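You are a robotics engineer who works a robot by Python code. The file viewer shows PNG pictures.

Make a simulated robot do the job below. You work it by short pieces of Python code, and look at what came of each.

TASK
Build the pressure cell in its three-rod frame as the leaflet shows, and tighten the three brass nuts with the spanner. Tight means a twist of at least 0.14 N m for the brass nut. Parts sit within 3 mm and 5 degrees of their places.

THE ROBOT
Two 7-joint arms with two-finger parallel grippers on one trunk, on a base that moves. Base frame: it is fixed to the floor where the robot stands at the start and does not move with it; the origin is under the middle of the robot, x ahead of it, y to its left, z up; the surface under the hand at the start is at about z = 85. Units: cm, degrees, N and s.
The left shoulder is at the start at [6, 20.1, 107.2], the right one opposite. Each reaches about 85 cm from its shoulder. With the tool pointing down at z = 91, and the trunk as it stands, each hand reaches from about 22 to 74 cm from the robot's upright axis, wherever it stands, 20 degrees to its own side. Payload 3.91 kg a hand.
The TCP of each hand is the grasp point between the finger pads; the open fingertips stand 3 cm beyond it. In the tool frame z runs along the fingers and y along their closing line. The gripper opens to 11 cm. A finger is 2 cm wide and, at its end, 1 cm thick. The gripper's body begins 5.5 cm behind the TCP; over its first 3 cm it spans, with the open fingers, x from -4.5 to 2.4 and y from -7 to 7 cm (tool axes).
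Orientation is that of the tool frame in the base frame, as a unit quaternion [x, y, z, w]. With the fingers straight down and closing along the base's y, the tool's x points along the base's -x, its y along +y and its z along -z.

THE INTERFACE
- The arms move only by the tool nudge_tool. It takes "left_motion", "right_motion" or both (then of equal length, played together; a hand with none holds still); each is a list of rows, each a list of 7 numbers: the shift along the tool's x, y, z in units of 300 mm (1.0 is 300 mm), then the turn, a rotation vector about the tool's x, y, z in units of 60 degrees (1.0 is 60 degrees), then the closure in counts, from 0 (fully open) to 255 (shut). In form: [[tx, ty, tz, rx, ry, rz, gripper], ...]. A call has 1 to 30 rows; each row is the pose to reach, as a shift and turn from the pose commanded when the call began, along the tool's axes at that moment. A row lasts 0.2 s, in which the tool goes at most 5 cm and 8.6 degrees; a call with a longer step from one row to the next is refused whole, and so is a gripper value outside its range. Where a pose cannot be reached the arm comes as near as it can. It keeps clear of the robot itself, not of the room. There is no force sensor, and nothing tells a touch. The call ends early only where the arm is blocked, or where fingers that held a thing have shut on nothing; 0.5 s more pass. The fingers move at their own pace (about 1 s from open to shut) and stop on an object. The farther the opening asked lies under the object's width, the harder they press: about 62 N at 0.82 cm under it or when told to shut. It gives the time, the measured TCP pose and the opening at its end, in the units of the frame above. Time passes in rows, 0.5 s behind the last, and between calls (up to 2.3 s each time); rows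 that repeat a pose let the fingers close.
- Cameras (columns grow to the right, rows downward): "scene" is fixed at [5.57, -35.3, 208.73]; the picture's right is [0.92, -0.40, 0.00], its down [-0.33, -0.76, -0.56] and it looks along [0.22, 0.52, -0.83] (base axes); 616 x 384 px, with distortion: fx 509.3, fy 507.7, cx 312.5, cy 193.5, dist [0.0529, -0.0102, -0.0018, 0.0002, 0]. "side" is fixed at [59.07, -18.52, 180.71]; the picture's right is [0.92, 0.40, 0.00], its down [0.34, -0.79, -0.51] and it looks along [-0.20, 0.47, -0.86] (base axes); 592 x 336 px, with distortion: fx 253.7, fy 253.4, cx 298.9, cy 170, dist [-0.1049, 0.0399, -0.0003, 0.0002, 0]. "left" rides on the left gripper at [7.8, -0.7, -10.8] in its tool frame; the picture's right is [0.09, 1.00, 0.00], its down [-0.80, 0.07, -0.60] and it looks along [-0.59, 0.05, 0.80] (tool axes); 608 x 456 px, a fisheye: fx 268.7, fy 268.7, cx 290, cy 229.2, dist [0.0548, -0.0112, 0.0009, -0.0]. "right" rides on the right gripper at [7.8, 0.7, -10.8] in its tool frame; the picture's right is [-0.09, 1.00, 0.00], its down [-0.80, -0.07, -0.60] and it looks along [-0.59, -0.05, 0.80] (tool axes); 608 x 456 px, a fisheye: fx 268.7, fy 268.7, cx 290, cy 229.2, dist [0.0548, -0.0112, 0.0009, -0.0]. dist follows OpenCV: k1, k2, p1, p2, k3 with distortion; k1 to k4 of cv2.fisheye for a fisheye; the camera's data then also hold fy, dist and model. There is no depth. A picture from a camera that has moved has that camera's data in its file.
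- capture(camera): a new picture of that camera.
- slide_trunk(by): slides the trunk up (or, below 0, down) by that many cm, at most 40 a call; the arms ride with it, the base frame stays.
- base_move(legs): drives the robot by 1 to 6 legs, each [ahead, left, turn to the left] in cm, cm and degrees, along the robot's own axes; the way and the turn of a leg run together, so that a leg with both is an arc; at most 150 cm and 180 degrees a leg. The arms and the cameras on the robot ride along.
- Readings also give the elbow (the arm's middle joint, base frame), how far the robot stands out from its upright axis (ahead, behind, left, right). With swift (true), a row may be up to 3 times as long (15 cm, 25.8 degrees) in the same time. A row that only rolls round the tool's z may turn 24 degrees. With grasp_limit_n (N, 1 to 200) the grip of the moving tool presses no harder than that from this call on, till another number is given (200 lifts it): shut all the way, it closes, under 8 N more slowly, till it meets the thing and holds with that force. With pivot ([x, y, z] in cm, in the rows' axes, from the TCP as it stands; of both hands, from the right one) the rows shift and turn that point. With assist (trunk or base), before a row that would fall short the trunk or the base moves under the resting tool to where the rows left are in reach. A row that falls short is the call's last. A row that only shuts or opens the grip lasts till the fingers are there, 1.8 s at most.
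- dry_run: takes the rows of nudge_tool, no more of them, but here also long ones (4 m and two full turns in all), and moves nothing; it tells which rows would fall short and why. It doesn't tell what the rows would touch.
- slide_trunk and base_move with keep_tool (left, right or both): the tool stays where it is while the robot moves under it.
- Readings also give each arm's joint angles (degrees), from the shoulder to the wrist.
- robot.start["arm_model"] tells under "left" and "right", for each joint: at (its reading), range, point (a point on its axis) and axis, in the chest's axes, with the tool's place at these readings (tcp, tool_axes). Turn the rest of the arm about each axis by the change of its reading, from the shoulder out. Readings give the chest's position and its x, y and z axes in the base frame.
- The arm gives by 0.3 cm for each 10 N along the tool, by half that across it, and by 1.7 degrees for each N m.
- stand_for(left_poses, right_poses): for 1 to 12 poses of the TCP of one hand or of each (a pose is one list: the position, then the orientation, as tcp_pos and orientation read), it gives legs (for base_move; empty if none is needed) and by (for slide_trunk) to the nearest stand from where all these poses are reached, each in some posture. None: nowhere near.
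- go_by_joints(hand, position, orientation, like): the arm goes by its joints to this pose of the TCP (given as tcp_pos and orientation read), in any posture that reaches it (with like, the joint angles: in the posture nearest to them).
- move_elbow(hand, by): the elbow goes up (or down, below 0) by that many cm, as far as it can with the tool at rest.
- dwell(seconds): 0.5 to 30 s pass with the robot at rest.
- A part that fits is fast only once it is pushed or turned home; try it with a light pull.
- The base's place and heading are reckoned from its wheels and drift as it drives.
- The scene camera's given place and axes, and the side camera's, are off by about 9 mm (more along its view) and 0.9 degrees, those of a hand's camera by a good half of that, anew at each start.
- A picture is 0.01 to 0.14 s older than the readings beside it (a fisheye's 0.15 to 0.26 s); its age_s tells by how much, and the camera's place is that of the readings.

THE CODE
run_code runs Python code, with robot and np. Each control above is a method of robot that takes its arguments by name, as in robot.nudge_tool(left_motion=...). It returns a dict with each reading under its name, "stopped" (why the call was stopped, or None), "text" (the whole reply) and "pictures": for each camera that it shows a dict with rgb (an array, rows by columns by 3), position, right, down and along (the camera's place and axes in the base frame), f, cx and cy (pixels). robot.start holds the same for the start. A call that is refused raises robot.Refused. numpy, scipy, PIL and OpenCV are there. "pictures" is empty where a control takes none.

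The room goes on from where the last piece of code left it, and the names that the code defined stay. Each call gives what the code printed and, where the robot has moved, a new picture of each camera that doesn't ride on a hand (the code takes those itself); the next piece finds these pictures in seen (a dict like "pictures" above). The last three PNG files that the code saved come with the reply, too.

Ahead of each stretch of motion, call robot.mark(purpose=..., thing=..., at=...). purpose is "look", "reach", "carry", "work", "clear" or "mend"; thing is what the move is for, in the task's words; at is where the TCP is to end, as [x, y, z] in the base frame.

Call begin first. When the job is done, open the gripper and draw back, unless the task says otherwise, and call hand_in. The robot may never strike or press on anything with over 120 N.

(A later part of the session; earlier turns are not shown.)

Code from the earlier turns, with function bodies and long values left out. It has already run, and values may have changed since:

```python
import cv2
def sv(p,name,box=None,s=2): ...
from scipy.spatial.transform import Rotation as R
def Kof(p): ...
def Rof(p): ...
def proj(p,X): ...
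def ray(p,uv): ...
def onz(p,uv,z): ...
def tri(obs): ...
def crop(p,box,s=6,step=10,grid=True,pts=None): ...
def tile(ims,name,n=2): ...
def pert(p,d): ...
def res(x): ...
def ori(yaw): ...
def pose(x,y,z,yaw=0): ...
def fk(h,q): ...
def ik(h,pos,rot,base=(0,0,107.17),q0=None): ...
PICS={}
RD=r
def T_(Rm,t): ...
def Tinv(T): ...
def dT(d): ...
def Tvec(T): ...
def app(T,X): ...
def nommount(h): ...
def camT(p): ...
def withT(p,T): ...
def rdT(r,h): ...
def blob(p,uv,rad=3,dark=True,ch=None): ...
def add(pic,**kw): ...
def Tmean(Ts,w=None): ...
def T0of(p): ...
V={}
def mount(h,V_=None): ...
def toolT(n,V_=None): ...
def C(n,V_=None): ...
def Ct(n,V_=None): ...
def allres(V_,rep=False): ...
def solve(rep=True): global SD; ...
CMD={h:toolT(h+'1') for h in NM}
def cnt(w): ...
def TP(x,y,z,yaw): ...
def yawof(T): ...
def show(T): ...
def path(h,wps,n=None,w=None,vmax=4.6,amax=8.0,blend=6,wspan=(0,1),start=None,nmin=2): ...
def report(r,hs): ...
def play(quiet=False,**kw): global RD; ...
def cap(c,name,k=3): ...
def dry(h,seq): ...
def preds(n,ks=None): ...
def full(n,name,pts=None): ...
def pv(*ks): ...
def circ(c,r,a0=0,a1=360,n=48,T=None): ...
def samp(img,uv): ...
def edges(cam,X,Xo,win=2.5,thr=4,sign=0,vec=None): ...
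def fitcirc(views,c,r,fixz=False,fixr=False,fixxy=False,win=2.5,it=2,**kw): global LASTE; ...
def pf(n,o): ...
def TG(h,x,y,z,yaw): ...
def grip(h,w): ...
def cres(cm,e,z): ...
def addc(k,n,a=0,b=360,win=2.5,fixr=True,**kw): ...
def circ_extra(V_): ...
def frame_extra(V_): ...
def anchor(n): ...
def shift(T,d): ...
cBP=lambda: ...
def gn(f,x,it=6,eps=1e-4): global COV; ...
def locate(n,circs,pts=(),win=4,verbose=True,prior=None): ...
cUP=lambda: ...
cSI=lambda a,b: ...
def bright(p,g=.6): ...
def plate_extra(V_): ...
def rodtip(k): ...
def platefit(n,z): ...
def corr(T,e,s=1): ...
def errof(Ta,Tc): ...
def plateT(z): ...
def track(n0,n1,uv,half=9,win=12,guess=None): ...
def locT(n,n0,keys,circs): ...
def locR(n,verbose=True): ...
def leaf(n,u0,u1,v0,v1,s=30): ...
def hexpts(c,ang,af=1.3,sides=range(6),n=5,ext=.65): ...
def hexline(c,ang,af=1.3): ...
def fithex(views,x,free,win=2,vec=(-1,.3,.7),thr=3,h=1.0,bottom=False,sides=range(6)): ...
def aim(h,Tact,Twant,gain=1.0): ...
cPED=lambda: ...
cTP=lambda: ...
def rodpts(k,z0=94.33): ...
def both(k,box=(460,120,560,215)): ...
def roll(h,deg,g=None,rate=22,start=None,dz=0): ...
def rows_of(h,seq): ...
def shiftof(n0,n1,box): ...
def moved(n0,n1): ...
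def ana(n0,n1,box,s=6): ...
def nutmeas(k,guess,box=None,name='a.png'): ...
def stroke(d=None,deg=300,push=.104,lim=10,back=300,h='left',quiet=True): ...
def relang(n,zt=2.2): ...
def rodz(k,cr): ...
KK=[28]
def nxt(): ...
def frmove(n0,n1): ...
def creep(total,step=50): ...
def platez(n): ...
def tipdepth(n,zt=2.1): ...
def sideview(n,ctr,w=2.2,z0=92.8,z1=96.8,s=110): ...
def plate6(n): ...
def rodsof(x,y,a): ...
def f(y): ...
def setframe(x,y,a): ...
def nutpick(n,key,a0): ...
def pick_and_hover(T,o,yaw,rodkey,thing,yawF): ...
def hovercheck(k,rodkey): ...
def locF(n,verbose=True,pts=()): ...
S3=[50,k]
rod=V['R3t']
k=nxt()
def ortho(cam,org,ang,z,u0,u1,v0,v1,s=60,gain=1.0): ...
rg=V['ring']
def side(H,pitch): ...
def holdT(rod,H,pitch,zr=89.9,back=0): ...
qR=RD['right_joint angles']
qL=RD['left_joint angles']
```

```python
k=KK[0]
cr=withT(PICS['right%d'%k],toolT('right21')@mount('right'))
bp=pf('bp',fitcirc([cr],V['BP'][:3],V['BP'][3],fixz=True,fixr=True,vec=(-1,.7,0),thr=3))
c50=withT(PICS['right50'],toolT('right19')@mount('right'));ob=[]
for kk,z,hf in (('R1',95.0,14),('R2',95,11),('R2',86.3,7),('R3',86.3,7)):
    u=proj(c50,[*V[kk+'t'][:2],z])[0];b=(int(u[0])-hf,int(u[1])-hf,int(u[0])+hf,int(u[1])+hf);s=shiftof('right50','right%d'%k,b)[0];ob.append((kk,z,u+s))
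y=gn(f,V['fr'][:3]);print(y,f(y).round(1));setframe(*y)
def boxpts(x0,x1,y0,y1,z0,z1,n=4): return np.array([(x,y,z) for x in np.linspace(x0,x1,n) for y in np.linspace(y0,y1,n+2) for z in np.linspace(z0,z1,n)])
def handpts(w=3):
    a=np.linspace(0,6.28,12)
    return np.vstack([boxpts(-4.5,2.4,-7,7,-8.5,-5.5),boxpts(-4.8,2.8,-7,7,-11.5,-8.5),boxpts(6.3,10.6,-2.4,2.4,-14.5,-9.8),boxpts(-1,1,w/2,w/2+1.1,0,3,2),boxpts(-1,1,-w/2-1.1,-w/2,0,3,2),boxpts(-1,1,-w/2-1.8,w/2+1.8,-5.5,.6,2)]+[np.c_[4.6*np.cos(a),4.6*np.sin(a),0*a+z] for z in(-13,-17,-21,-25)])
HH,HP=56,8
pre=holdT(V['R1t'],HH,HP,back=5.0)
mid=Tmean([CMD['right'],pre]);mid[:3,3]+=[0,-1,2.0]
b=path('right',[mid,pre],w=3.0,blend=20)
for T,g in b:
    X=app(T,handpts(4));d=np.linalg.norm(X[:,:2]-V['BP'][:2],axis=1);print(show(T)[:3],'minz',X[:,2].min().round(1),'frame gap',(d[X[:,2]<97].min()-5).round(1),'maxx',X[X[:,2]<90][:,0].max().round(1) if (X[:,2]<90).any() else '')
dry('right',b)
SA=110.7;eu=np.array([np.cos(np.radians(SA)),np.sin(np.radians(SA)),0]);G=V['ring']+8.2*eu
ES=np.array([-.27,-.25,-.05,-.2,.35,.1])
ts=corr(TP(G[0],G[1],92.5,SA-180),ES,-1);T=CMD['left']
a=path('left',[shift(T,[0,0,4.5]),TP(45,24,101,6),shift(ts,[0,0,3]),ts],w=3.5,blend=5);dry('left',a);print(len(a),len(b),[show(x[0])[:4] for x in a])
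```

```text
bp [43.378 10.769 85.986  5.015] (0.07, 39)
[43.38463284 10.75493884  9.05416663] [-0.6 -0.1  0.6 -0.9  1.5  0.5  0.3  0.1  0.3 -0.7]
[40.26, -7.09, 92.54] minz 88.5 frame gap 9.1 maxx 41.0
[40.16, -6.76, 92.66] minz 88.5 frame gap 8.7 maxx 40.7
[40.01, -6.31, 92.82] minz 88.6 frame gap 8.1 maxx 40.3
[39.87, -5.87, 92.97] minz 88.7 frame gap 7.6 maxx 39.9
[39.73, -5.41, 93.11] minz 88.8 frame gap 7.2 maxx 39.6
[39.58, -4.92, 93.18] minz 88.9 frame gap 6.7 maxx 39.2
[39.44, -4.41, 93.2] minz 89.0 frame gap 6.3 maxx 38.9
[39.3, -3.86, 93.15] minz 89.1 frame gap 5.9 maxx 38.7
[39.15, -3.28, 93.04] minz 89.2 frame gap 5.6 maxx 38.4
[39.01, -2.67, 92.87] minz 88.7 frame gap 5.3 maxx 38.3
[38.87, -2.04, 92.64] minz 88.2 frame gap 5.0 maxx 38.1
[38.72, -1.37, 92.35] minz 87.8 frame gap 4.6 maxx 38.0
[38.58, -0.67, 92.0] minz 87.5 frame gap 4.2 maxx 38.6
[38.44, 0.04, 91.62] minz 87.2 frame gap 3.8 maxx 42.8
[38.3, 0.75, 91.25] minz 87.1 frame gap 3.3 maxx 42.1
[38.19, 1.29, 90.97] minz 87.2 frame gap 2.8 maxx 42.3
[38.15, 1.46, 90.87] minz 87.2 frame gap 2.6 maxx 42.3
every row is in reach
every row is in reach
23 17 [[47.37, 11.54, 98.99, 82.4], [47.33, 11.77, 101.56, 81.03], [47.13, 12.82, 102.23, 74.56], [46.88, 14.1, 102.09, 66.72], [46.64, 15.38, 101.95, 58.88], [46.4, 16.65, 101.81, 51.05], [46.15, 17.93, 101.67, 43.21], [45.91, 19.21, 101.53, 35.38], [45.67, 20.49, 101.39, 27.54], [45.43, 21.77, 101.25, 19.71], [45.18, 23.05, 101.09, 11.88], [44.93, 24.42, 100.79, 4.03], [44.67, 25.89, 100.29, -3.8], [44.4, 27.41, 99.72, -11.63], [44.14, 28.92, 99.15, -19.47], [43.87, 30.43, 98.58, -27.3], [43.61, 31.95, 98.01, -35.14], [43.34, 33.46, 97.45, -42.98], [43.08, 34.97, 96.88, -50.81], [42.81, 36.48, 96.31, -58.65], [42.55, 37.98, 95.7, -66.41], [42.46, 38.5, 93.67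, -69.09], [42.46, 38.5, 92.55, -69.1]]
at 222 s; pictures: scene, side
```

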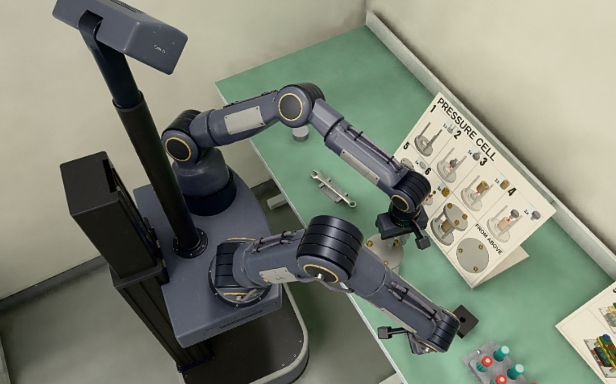

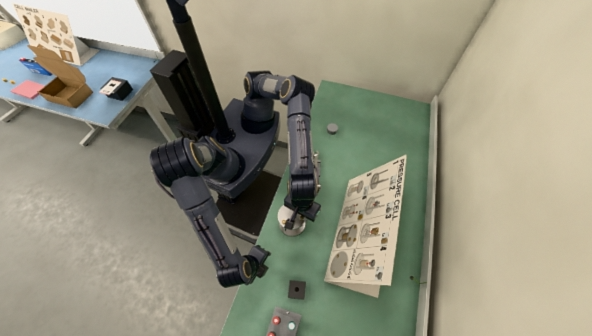

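```python
robot.mark(purpose='reach',thing='spanner',at=[G[0],G[1],88.8])
b=path('right',[mid,pre],w=3.0,blend=20,n=len(a))
r=play(left=a,right=b,grasp_limit_n=25)
cap('left','left56');cap('right','right56')
r=robot.base_move(legs=[[0,-9,0]],keep_tool='both');RD=r;print(r['text'])
KK[0]=57;cap('left','left57');cap('right','right57');full('left57','l.png');full('right57','r.png')
```

```text
left cmd [42.46, 38.5, 92.55, -69.1, -0.35, -0.1] rd [42.02, 38.24, 92.48, -69.38, 0.07, 0.09] d [-0.44 -0.26 -0.07] w 3.38 q [9.2, 52.0, 50.7, 109.5, -62.4, 66.7, 6.9]
right cmd [38.15, 1.46, 90.87, -124.0, 31.73, 47.04] rd [38.14, 1.52, 91.02, -125.49, 31.82, 47.01] d [-0.01  0.06  0.15] w 3.11 q [43.0, 44.5, -23.5, 109.7, 67.2, 91.7, 7.8]
t 227.0 stopped None chest [2.91, 34.89, 107.24]
time_s: 229.3
left_tcp_pos: [42.09, 37.87, 92.4]
left_orientation: [0.569, 0.822, 0.001, 0.0]
left_width: 3.38
left_joint angles: [25.0, 43.6, 52.9, 115.9, -61.4, 63.9, -4.6]
left_elbow: [29.86, 63.32, 126.68]
right_tcp_pos: [37.99, 1.21, 90.94]
right_orientation: [0.666, 0.352, 0.581, -0.308]
right_width: 3.11
right_joint angles: [36.2, 44.4, -20.2, 123.9, 75.2, 82.7, -2.1]
right_elbow: [27.54, -16.04, 125.27]
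trunk travel left (down, up): [-51.5, 7.5]
robot x, y, heading: [2.6, 25.93, -0.3]
stands out: [45.5, 28.7, 45.5, 49.3]
chest position: [2.8, 25.72, 107.01]
chest axes: [[1.0, -0.0048, -0.0017], [0.0048, 1.0, 0.0009], [0.0017, -0.0009, 1.0]]
at 229 s; pictures: scene, side, l.png, r.png
```

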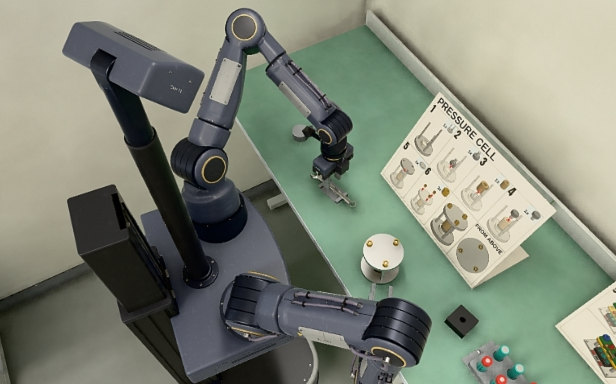

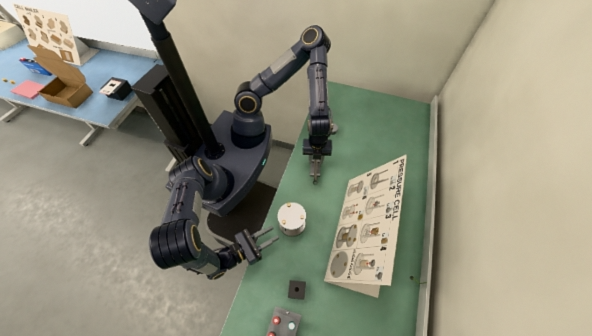

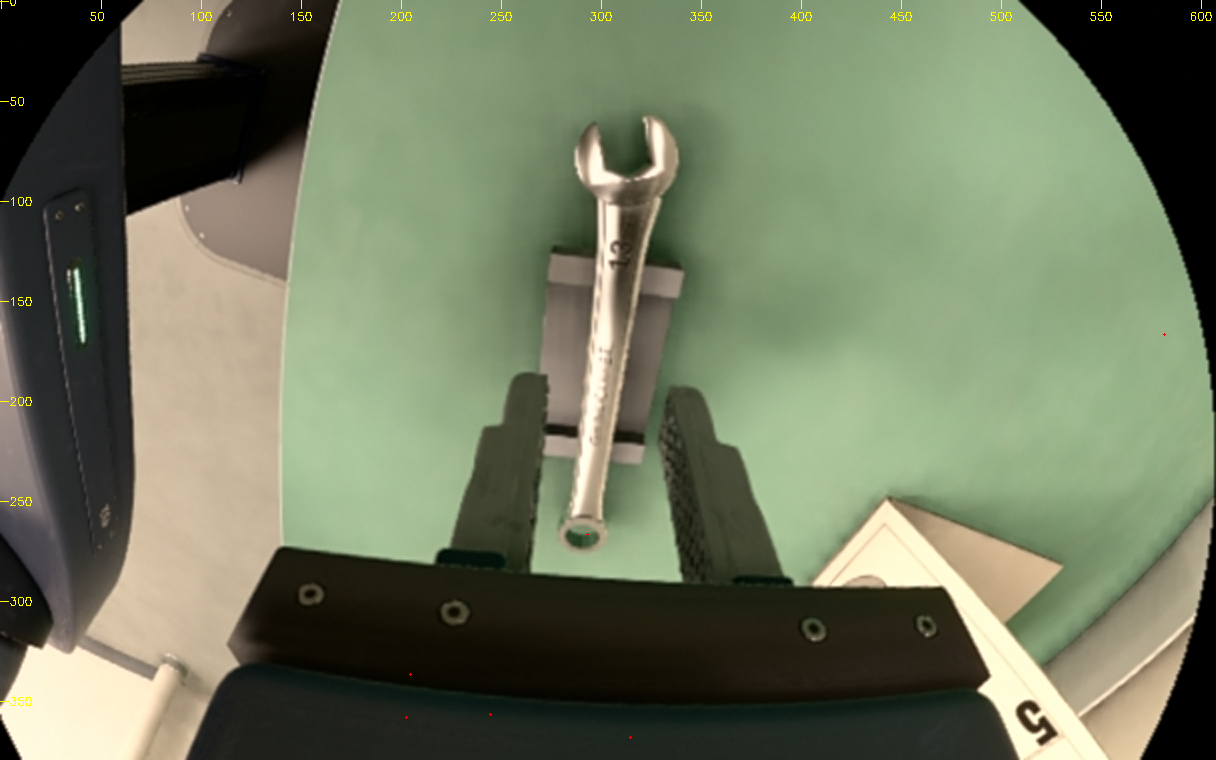

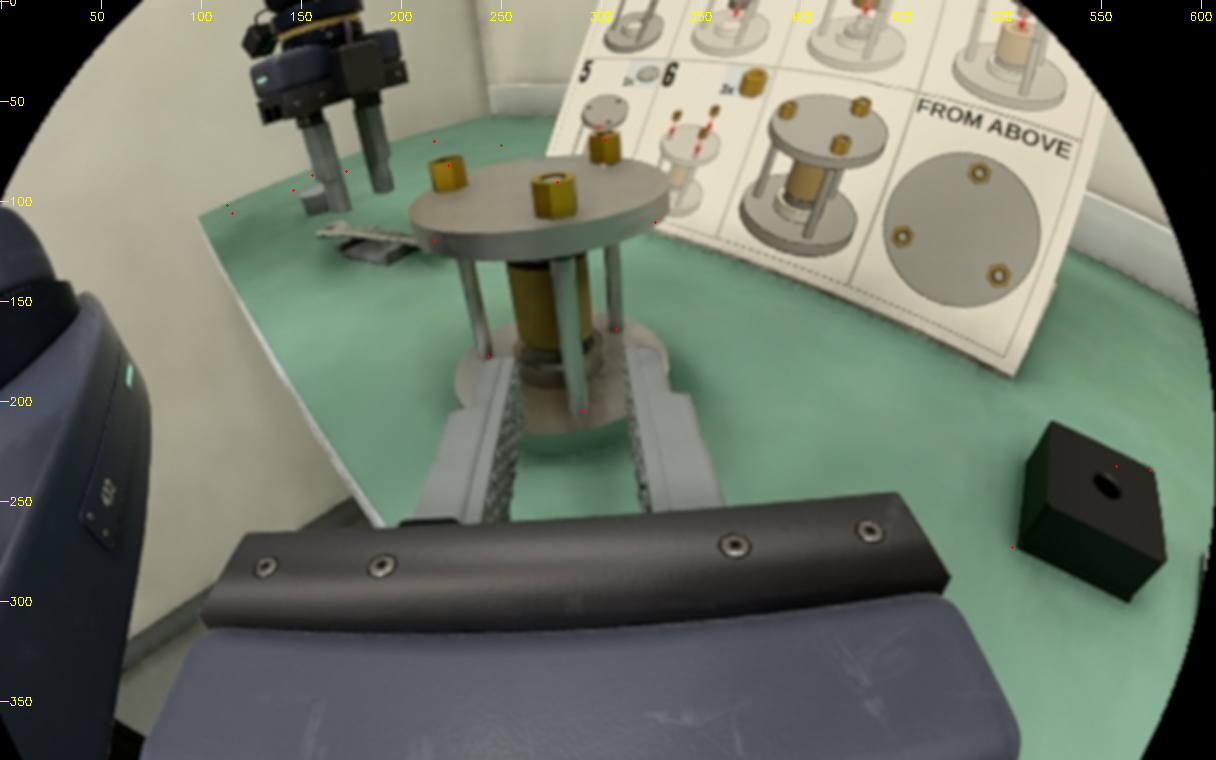

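```python
L=PICS['left57'];Rr=PICS['right57']
T56=locate('left56',[],[(V['ring']+[0,0,.05],track('left57','left56',(291,266.8),12,8))])
feats=[((291,266.8),86.66),((312,88),86.55),((276,127),86.0),((341,136),86.0),((321,230),86.0),((443,248),84.8),((531,283),84.8)]
pts=[(onz(C('left56'),track('left57','left56',u,8,10),z),u) for u,z in feats]
T57=locate('left57',[],pts,prior=np.array([.3,.3,.1,.15,.15,.3]))
tile([ortho('left57',V['ring'],SA,86.5,-1.5,17,-2.3,2.3,70),ortho('left57',V['ring'],SA,86.55,12.5,17,-2,2,200)],'a.png',1)
tile([crop(Rr,(150,55,350,225),6)],'b.png',1)
```

```text
left56 pose [42.19, 38.11, 92.57, -69.39, 0.14, -0.03] d [-0.12  0.06 -0.13 -0.03 -0.12 -0.04] [] [[0.1, 0.2]]
left57 pose [42.17, 38.05, 92.5, -69.18, 0.21, 0.03] d [ 0.1   0.12 -0.09 -0.13 -0.07 -0.22] [] [[0.3, -0.0], [-1.5, -0.3], [0.6, 0.0], [0.6, 0.0], [0.3, 0.1], [-0.0, 0.2], [-0.2, 0.3]]
at 229 s; pictures: a.png, b.png
```

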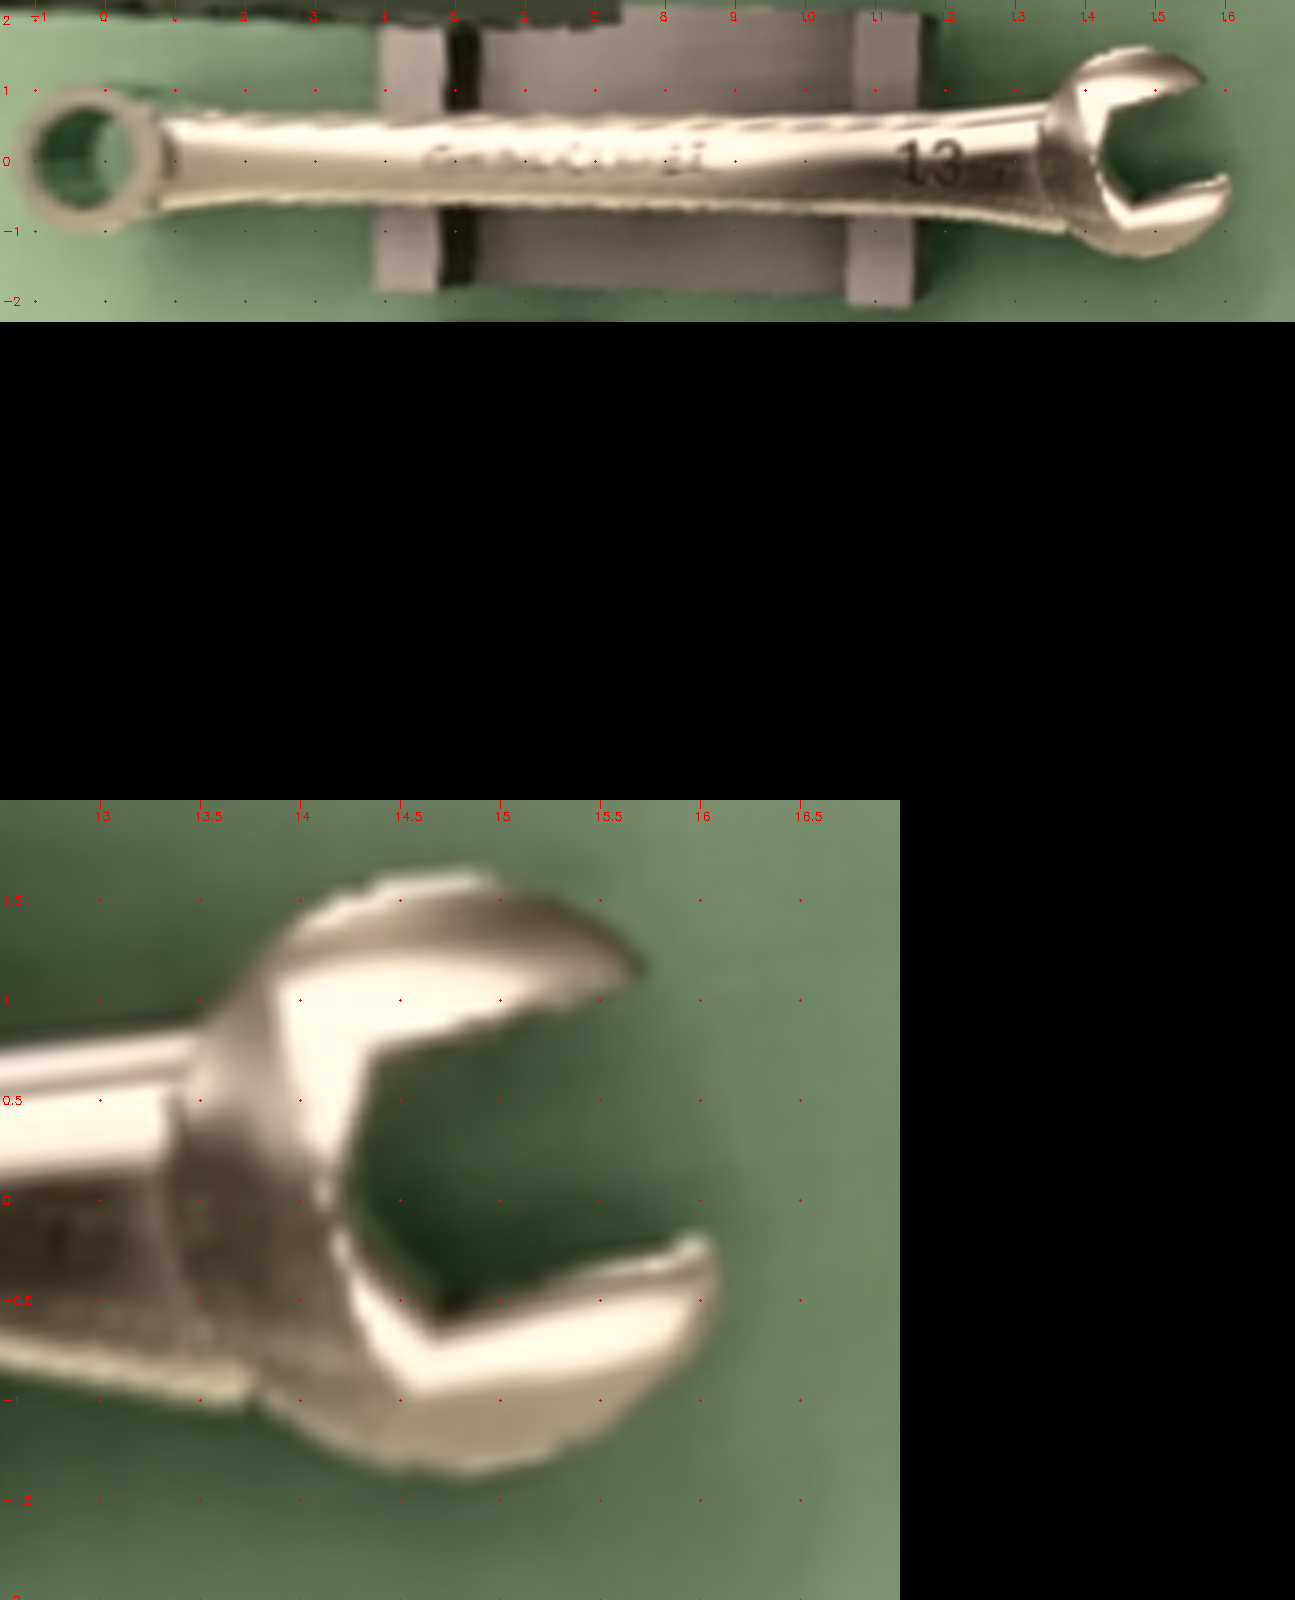

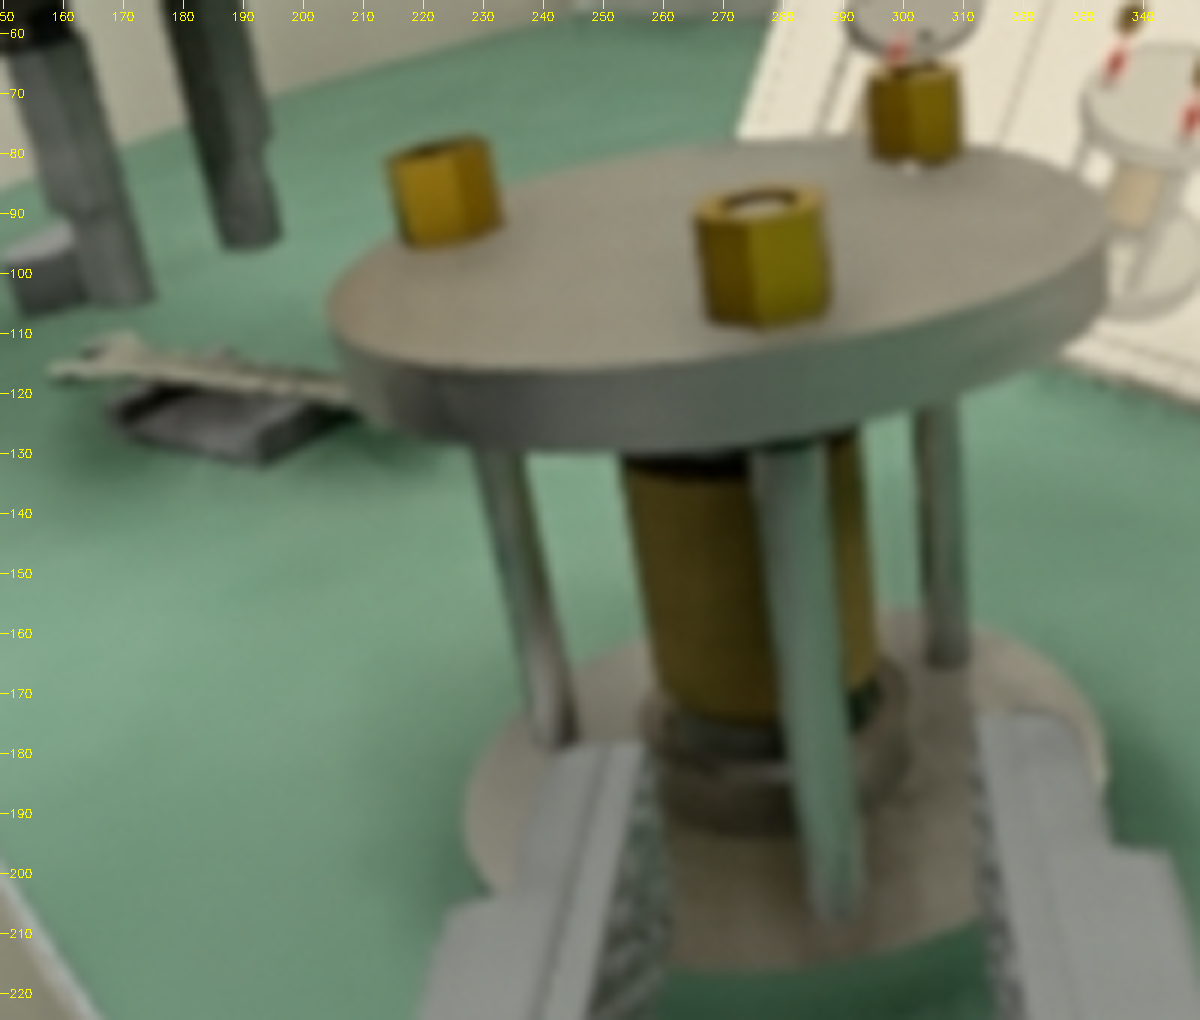

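```python
ptsR=[(V['R1b']-[0,0,.03],(289,204.8)),(V['R2b'],(241.7,177)),(V['R3b'],(307.2,163.8)),(V['R1t']+[0,0,.05],(276,89.2))]
for n in('right56','right57'):
    pp=[(X,track('right57',n,u,8,8)) for X,u in ptsR]
    TR=locate(n,[(V['TPL'],-10,160,dict(vec=(-1,1,0),thr=3)),(V['TPL']-[0,0,1,0.02],170,215,dict(vec=(-1,1,0),thr=3)),(V['BP'],100,260,dict(vec=(-1,1,0),thr=2))],pp,prior=np.array([.3,.3,.15,.2,.2,.2]))
cr=C('right57');print('R1 in tool',app(Tinv(TR),[*V['R1t'][:2],89.9]))
ims=[]
for kk,z,an in (('R1t',95.57,19),('R2t',95.62,54),('R3t',95.68,22.6)):
    u=proj(cr,V[kk])[0].astype(int);M=np.vstack([hexline([*V[kk][:2],z],an),hexline([*V[kk][:2],z-1.2],an)])
    ims.append(crop(Rr,(u[0]-16,u[1]-7,u[0]+16,u[1]+26),14,5,pts=proj(cr,M)))
for kk in('R1t','R2t','R3t'):
    u=proj(C('right56'),V[kk])[0].astype(int);ims.append(crop(PICS['right56'],(u[0]-16,u[1]-7,u[0]+16,u[1]+26),14,5))
tile(ims,'a.png',3)
M=np.vstack([circ(V['TPL'][:3],5,n=90),circ(V['TPL'][:3]-[0,0,1],5,n=90),circ(V['BP'][:3],5,n=90)])
tile([crop(Rr,(195,55,345,225),7,pts=proj(cr,M))],'b.png',1)
```

```text
right56 pose [38.05, 1.21, 90.93, -125.0, 31.81, 46.99] d [-0.18 -0.03 -0.24 -0.   -0.18 -0.07] [(25, 0.14), (32, 0.12), (34, 0.2)] [[-0.3, 2.5], [0.7, 0.7], [-0.0, -0.0], [0.5, 0.0]]
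right57 pose [38.13, 1.21, 90.94, -124.88, 31.79, 47.02] d [-0.1   0.1   0.11  0.09 -0.05  0.01] [(25, 0.24), (36, 0.15), (35, 0.12)] [[0.2, 0.1], [1.1, 0.5], [-0.1, 0.0], [0.3, -0.2]]
R1 in tool [-0.05573758 -0.13330208  7.23259914]
at 229 s; pictures: a.png, b.png
```

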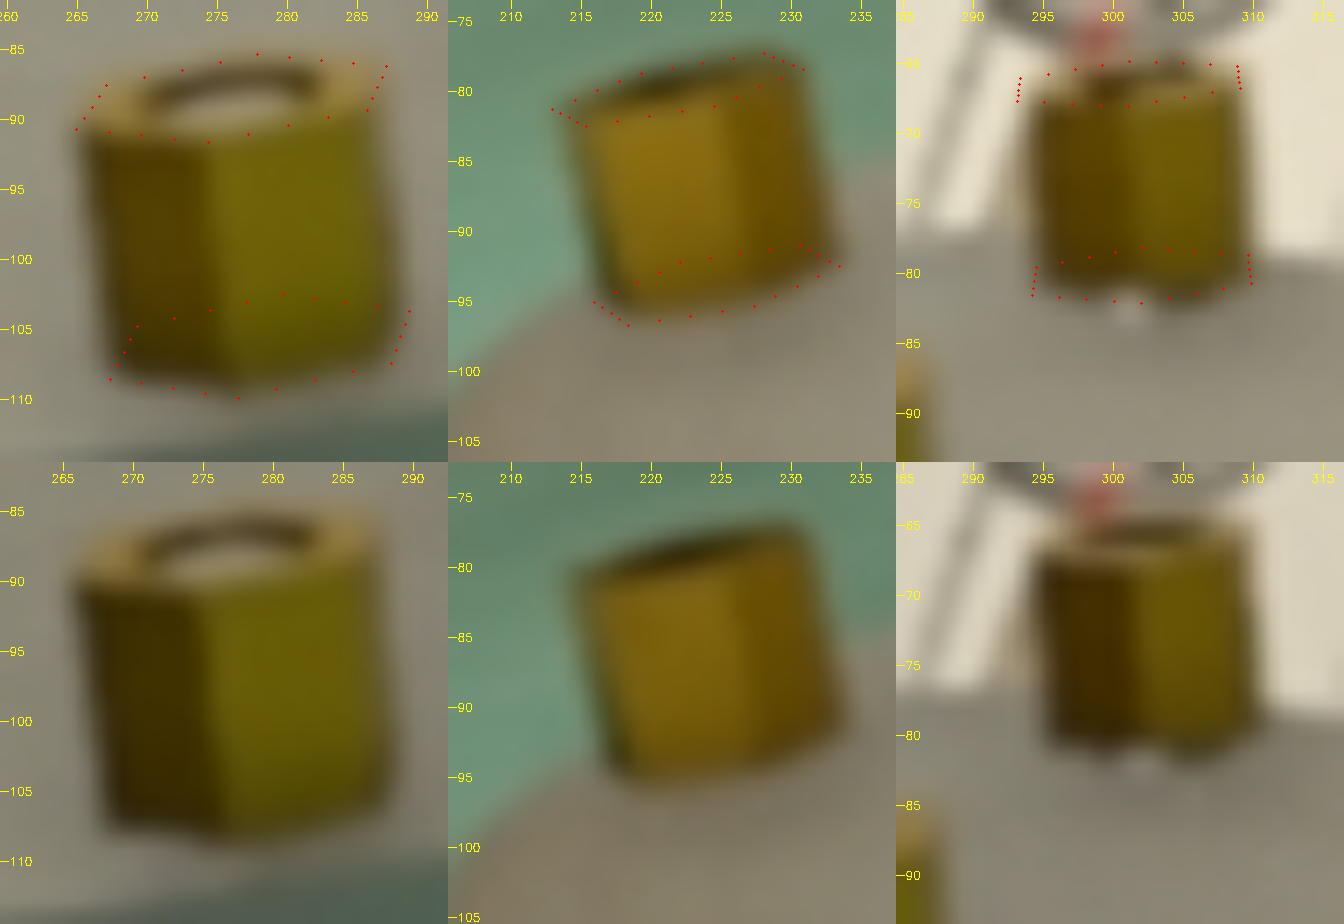

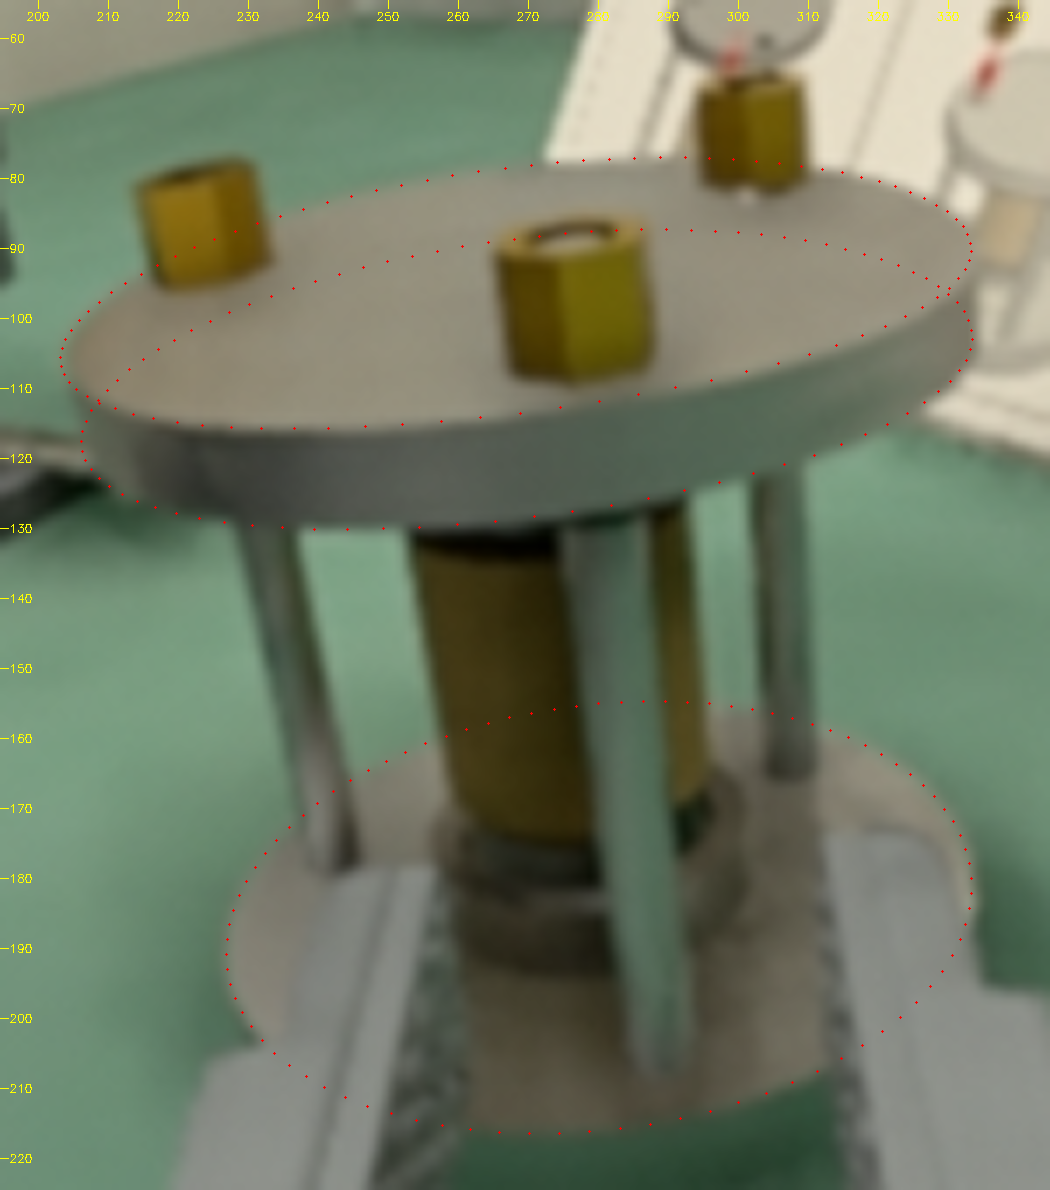

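```python
import inspect
full('left57','a.png');full('right57','b.png')
p=robot.capture(camera='scene')['pictures']['scene'];q=robot.capture(camera='side')['pictures']['side']
tile([cv2.resize(np.asarray(p['rgb']).astype(np.uint8),None,fx=2,fy=2,interpolation=cv2.INTER_CUBIC),cv2.resize(np.asarray(q['rgb']).astype(np.uint8),None,fx=2,fy=2,interpolation=cv2.INTER_CUBIC)],'c.png',1)
print({k:v for k,v in RD.items() if k not in('pictures','text')})
```

```text
{'stopped': None, 'time_s': 229.3, 'left_tcp_pos': [42.09, 37.87, 92.4], 'left_orientation': [0.569, 0.822, 0.001, 0.0], 'left_width': 3.38, 'left_joint angles': [25.0, 43.6, 52.9, 115.9, -61.4, 63.9, -4.6], 'left_elbow': [29.86, 63.32, 126.68], 'right_tcp_pos': [37.99, 1.21, 90.94], 'right_orientation': [0.666, 0.352, 0.581, -0.308], 'right_width': 3.11, 'right_joint angles': [36.2, 44.4, -20.2, 123.9, 75.2, 82.7, -2.1], 'right_elbow': [27.54, -16.04, 125.27], 'trunk travel left (down, up)': [-51.5, 7.5], 'robot x, y, heading': [2.6, 25.93, -0.3], 'stands out': [45.5, 28.7, 45.5, 49.3], 'chest position': [2.8, 25.72, 107.01], 'chest axes': [[1.0, -0.0048, -0.0017], [0.0048, 1.0, 0.0009], [0.0017, -0.0009, 1.0]]}
at 229 s; pictures: a.png, b.png, c.png
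```

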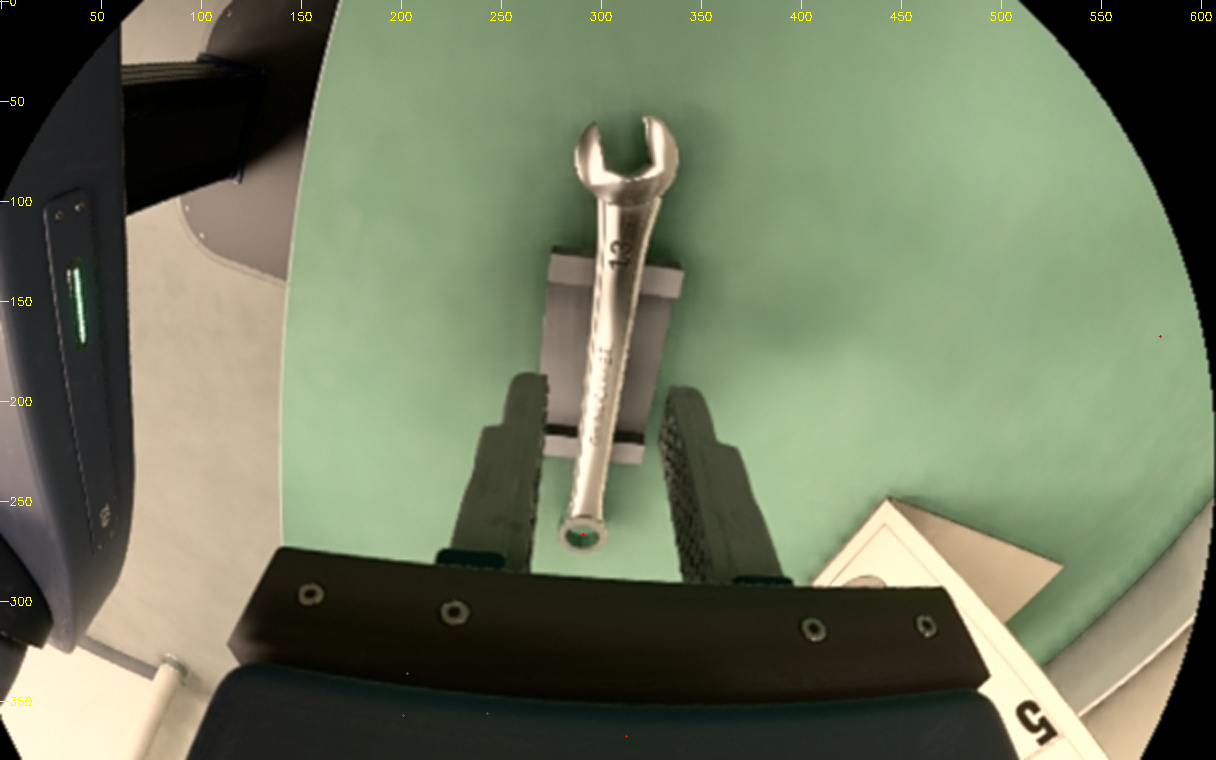

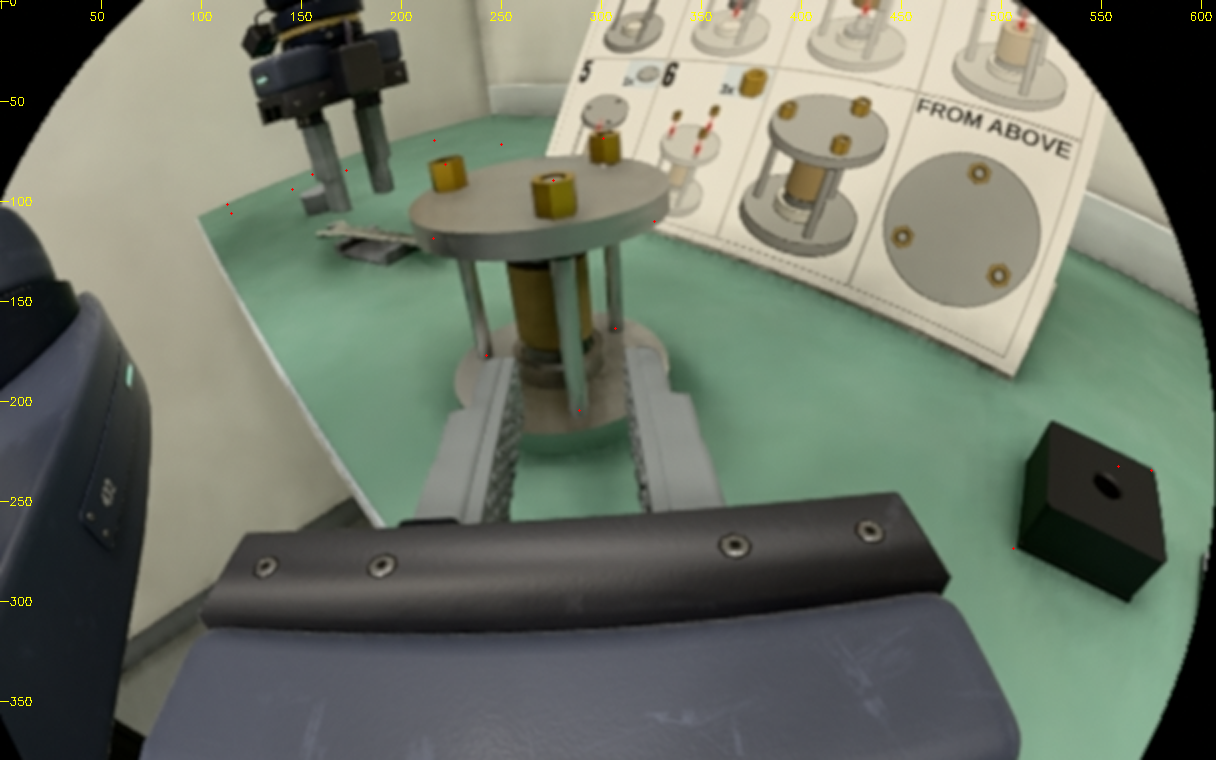

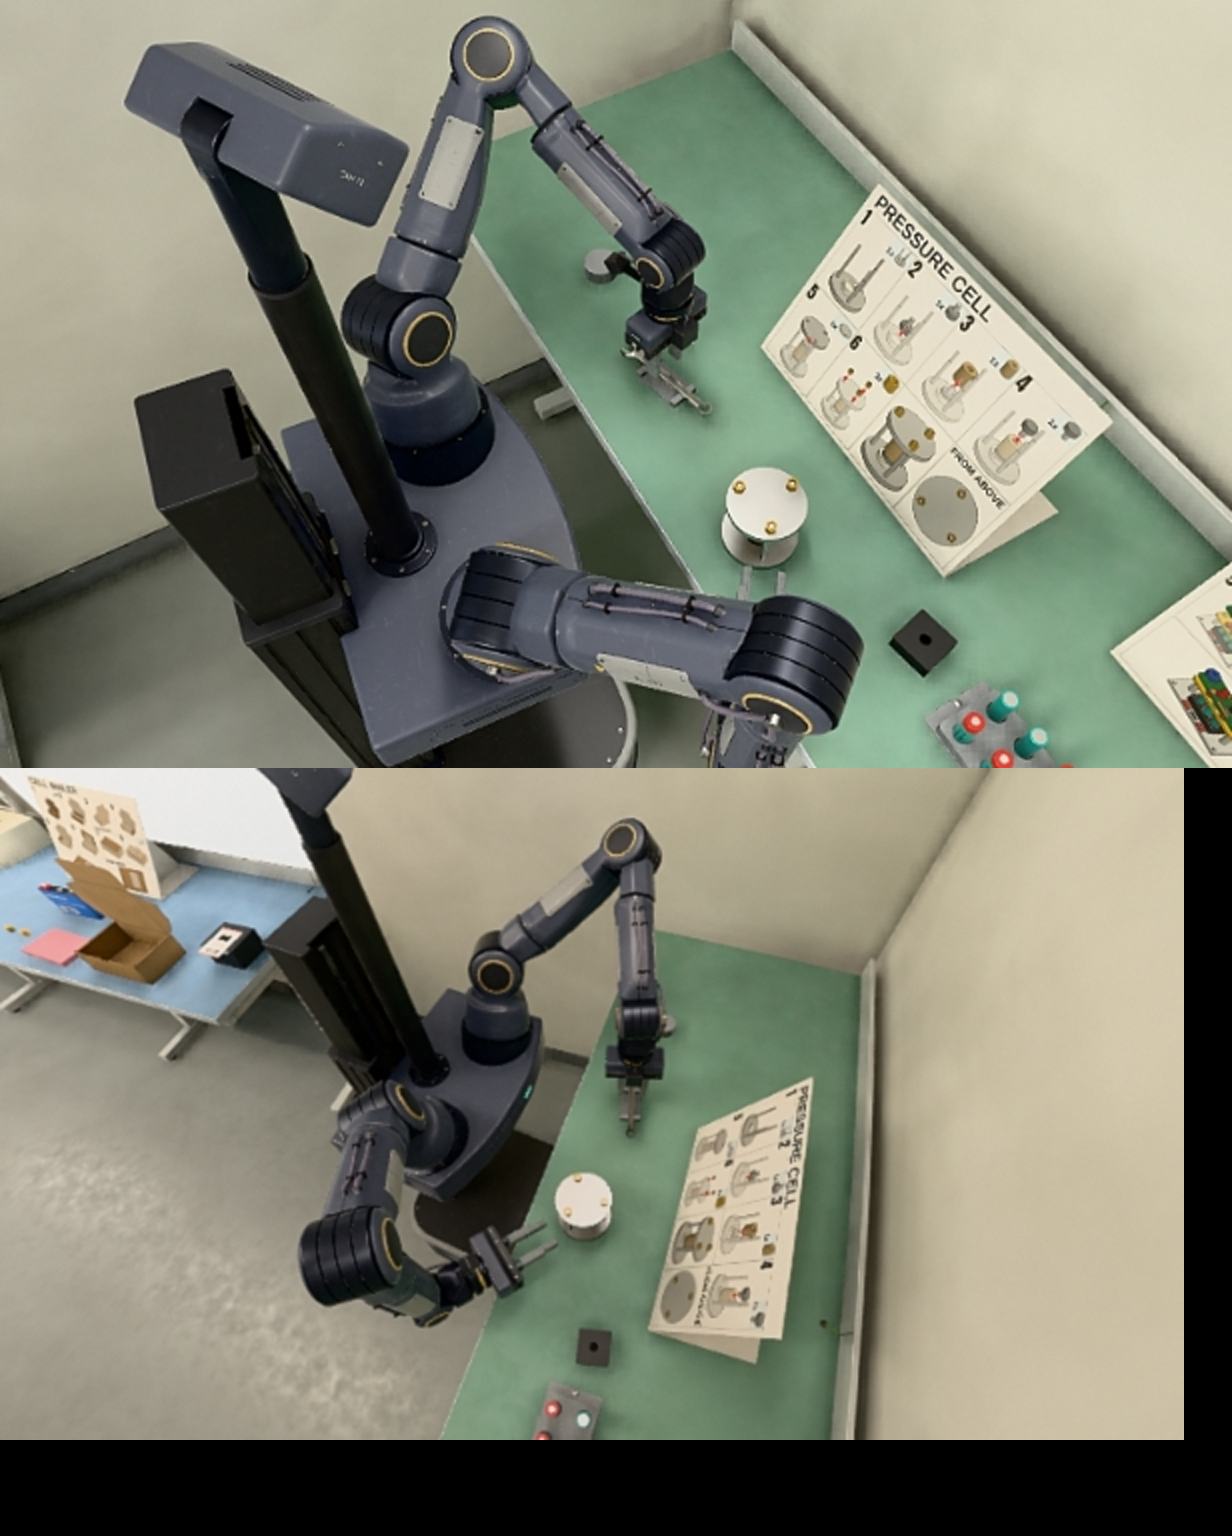

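```python
cap('scene','scene58');cap('side','side58')
cs=[((878,185),(813,1078-768)),((762,345),(700,1125-768)),((945,577),(650,1330-768)),((1110,420),(780,1338-768))]
Ls=[]
for a,b in cs:
    try:
        X=tri([(C('scene58'),(np.array(a)+.5)/2-.5),(C('side58'),(np.array(b)+.5)/2-.5)])
    except Exception as e:
        X=tri((C('scene58'),(np.array(a)+.5)/2-.5),(C('side58'),(np.array(b)+.5)/2-.5))
    print(X);Ls.append(X[0] if isinstance(X,tuple) else X)
Ls=np.array(Ls);c0=Ls.mean(0);nn=np.linalg.svd(Ls-c0)[2][2];nn*=-np.sign(nn[0]);print(nn)
for yaw in range(-40,50,10):
    e=np.array([np.cos(np.radians(yaw)),np.sin(np.radians(yaw)),0]);print(yaw,((np.array([47.13,11.35,94.7])+16.2*e-c0)@nn).round(1))
tile([sideview('right57',V[k],w=2.6,z0=93.3,z1=96.3,s=150) for k in('R2t','R1t','R3t')],'a.png',3)
```

```text
(array([ 73.22,  39.4 , 110.56]), [[-0.0, -0.2], [-0.1, 0.1]])
(array([58.08, 37.82, 85.84]), [[-0.5, -1.3], [-0.3, 0.9]])
(array([62.41, -4.02, 84.67]), [[-0.2, -0.2], [-0.0, 0.2]])
(array([ 77.01,  -2.47, 111.02]), [[0.4, 0.4], [0.0, -0.5]])
[-0.85870071 -0.08758225  0.50493806]
-40 6.8
-30 5.2
-20 3.9
-10 3.1
0 2.6
10 2.6
20 3.0
30 3.8
40 5.0
at 229 s; pictures: a.png
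```

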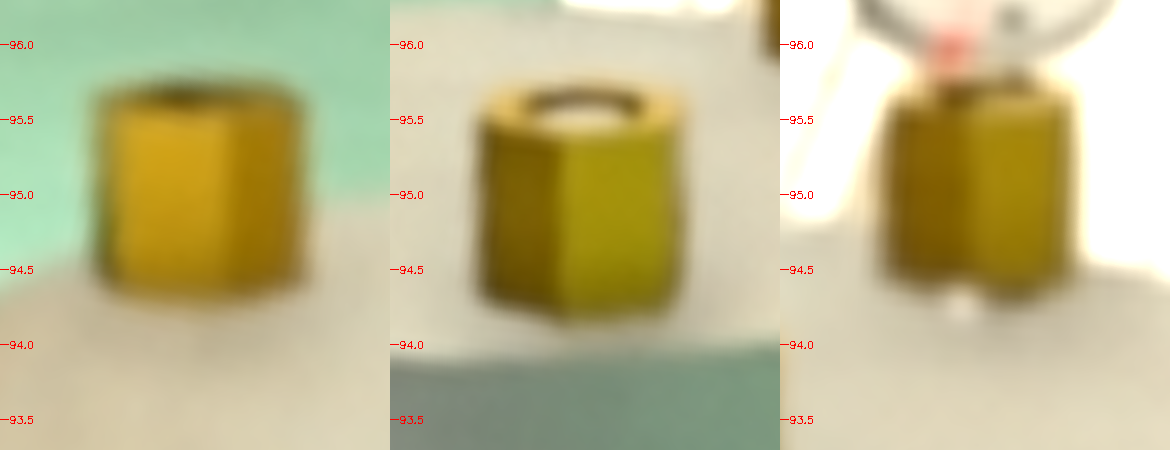

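```python
print(show(T57),show(CMD['left']))
Gw=TP(42.19,38.25,88.68,-69.3)
tl=aim('left',T57,Gw);print(show(tl))
tr=CMD['right']@dT([0,-.1,5.2,0,0,0])
robot.mark(purpose='reach',thing='spanner (left hand); frame rod to steady the frame (right hand)',at=tl[:3,3].round(1).tolist())
play(left=path('left',[tl],n=5),right=path('right',[tr],n=5))
k=nxt();cap('left',f'left{k}');cap('right',f'right{k}');print(k)
full(f'left{k}','a.png');full(f'right{k}','b.png')
```

```text
[42.17, 38.05, 92.5, -69.18, 0.21, 0.03] [42.46, 38.5, 92.55, -69.1, -0.35, -0.1]
[42.48, 38.71, 88.73, -69.22, -0.56, -0.13]
left cmd [42.48, 38.71, 88.73, -69.22, -0.56, -0.13] rd [42.18, 38.07, 88.5, -69.32, 0.07, 0.09] d [-0.3  -0.64 -0.23] w 3.38 q [24.0, 47.8, 47.8, 116.9, -67.4, 59.6, -1.5]
right cmd [40.95, 5.79, 90.15, -124.0, 31.73, 47.04] rd [40.63, 5.39, 90.21, -124.67, 31.8, 47.03] d [-0.32 -0.4   0.06] w 3.11 q [31.6, 47.6, -15.4, 124.9, 83.5, 77.9, -4.4]
t 231.3 stopped None chest [2.95, 25.68, 107.08]
58
at 231 s; pictures: scene, side, a.png, b.png
```

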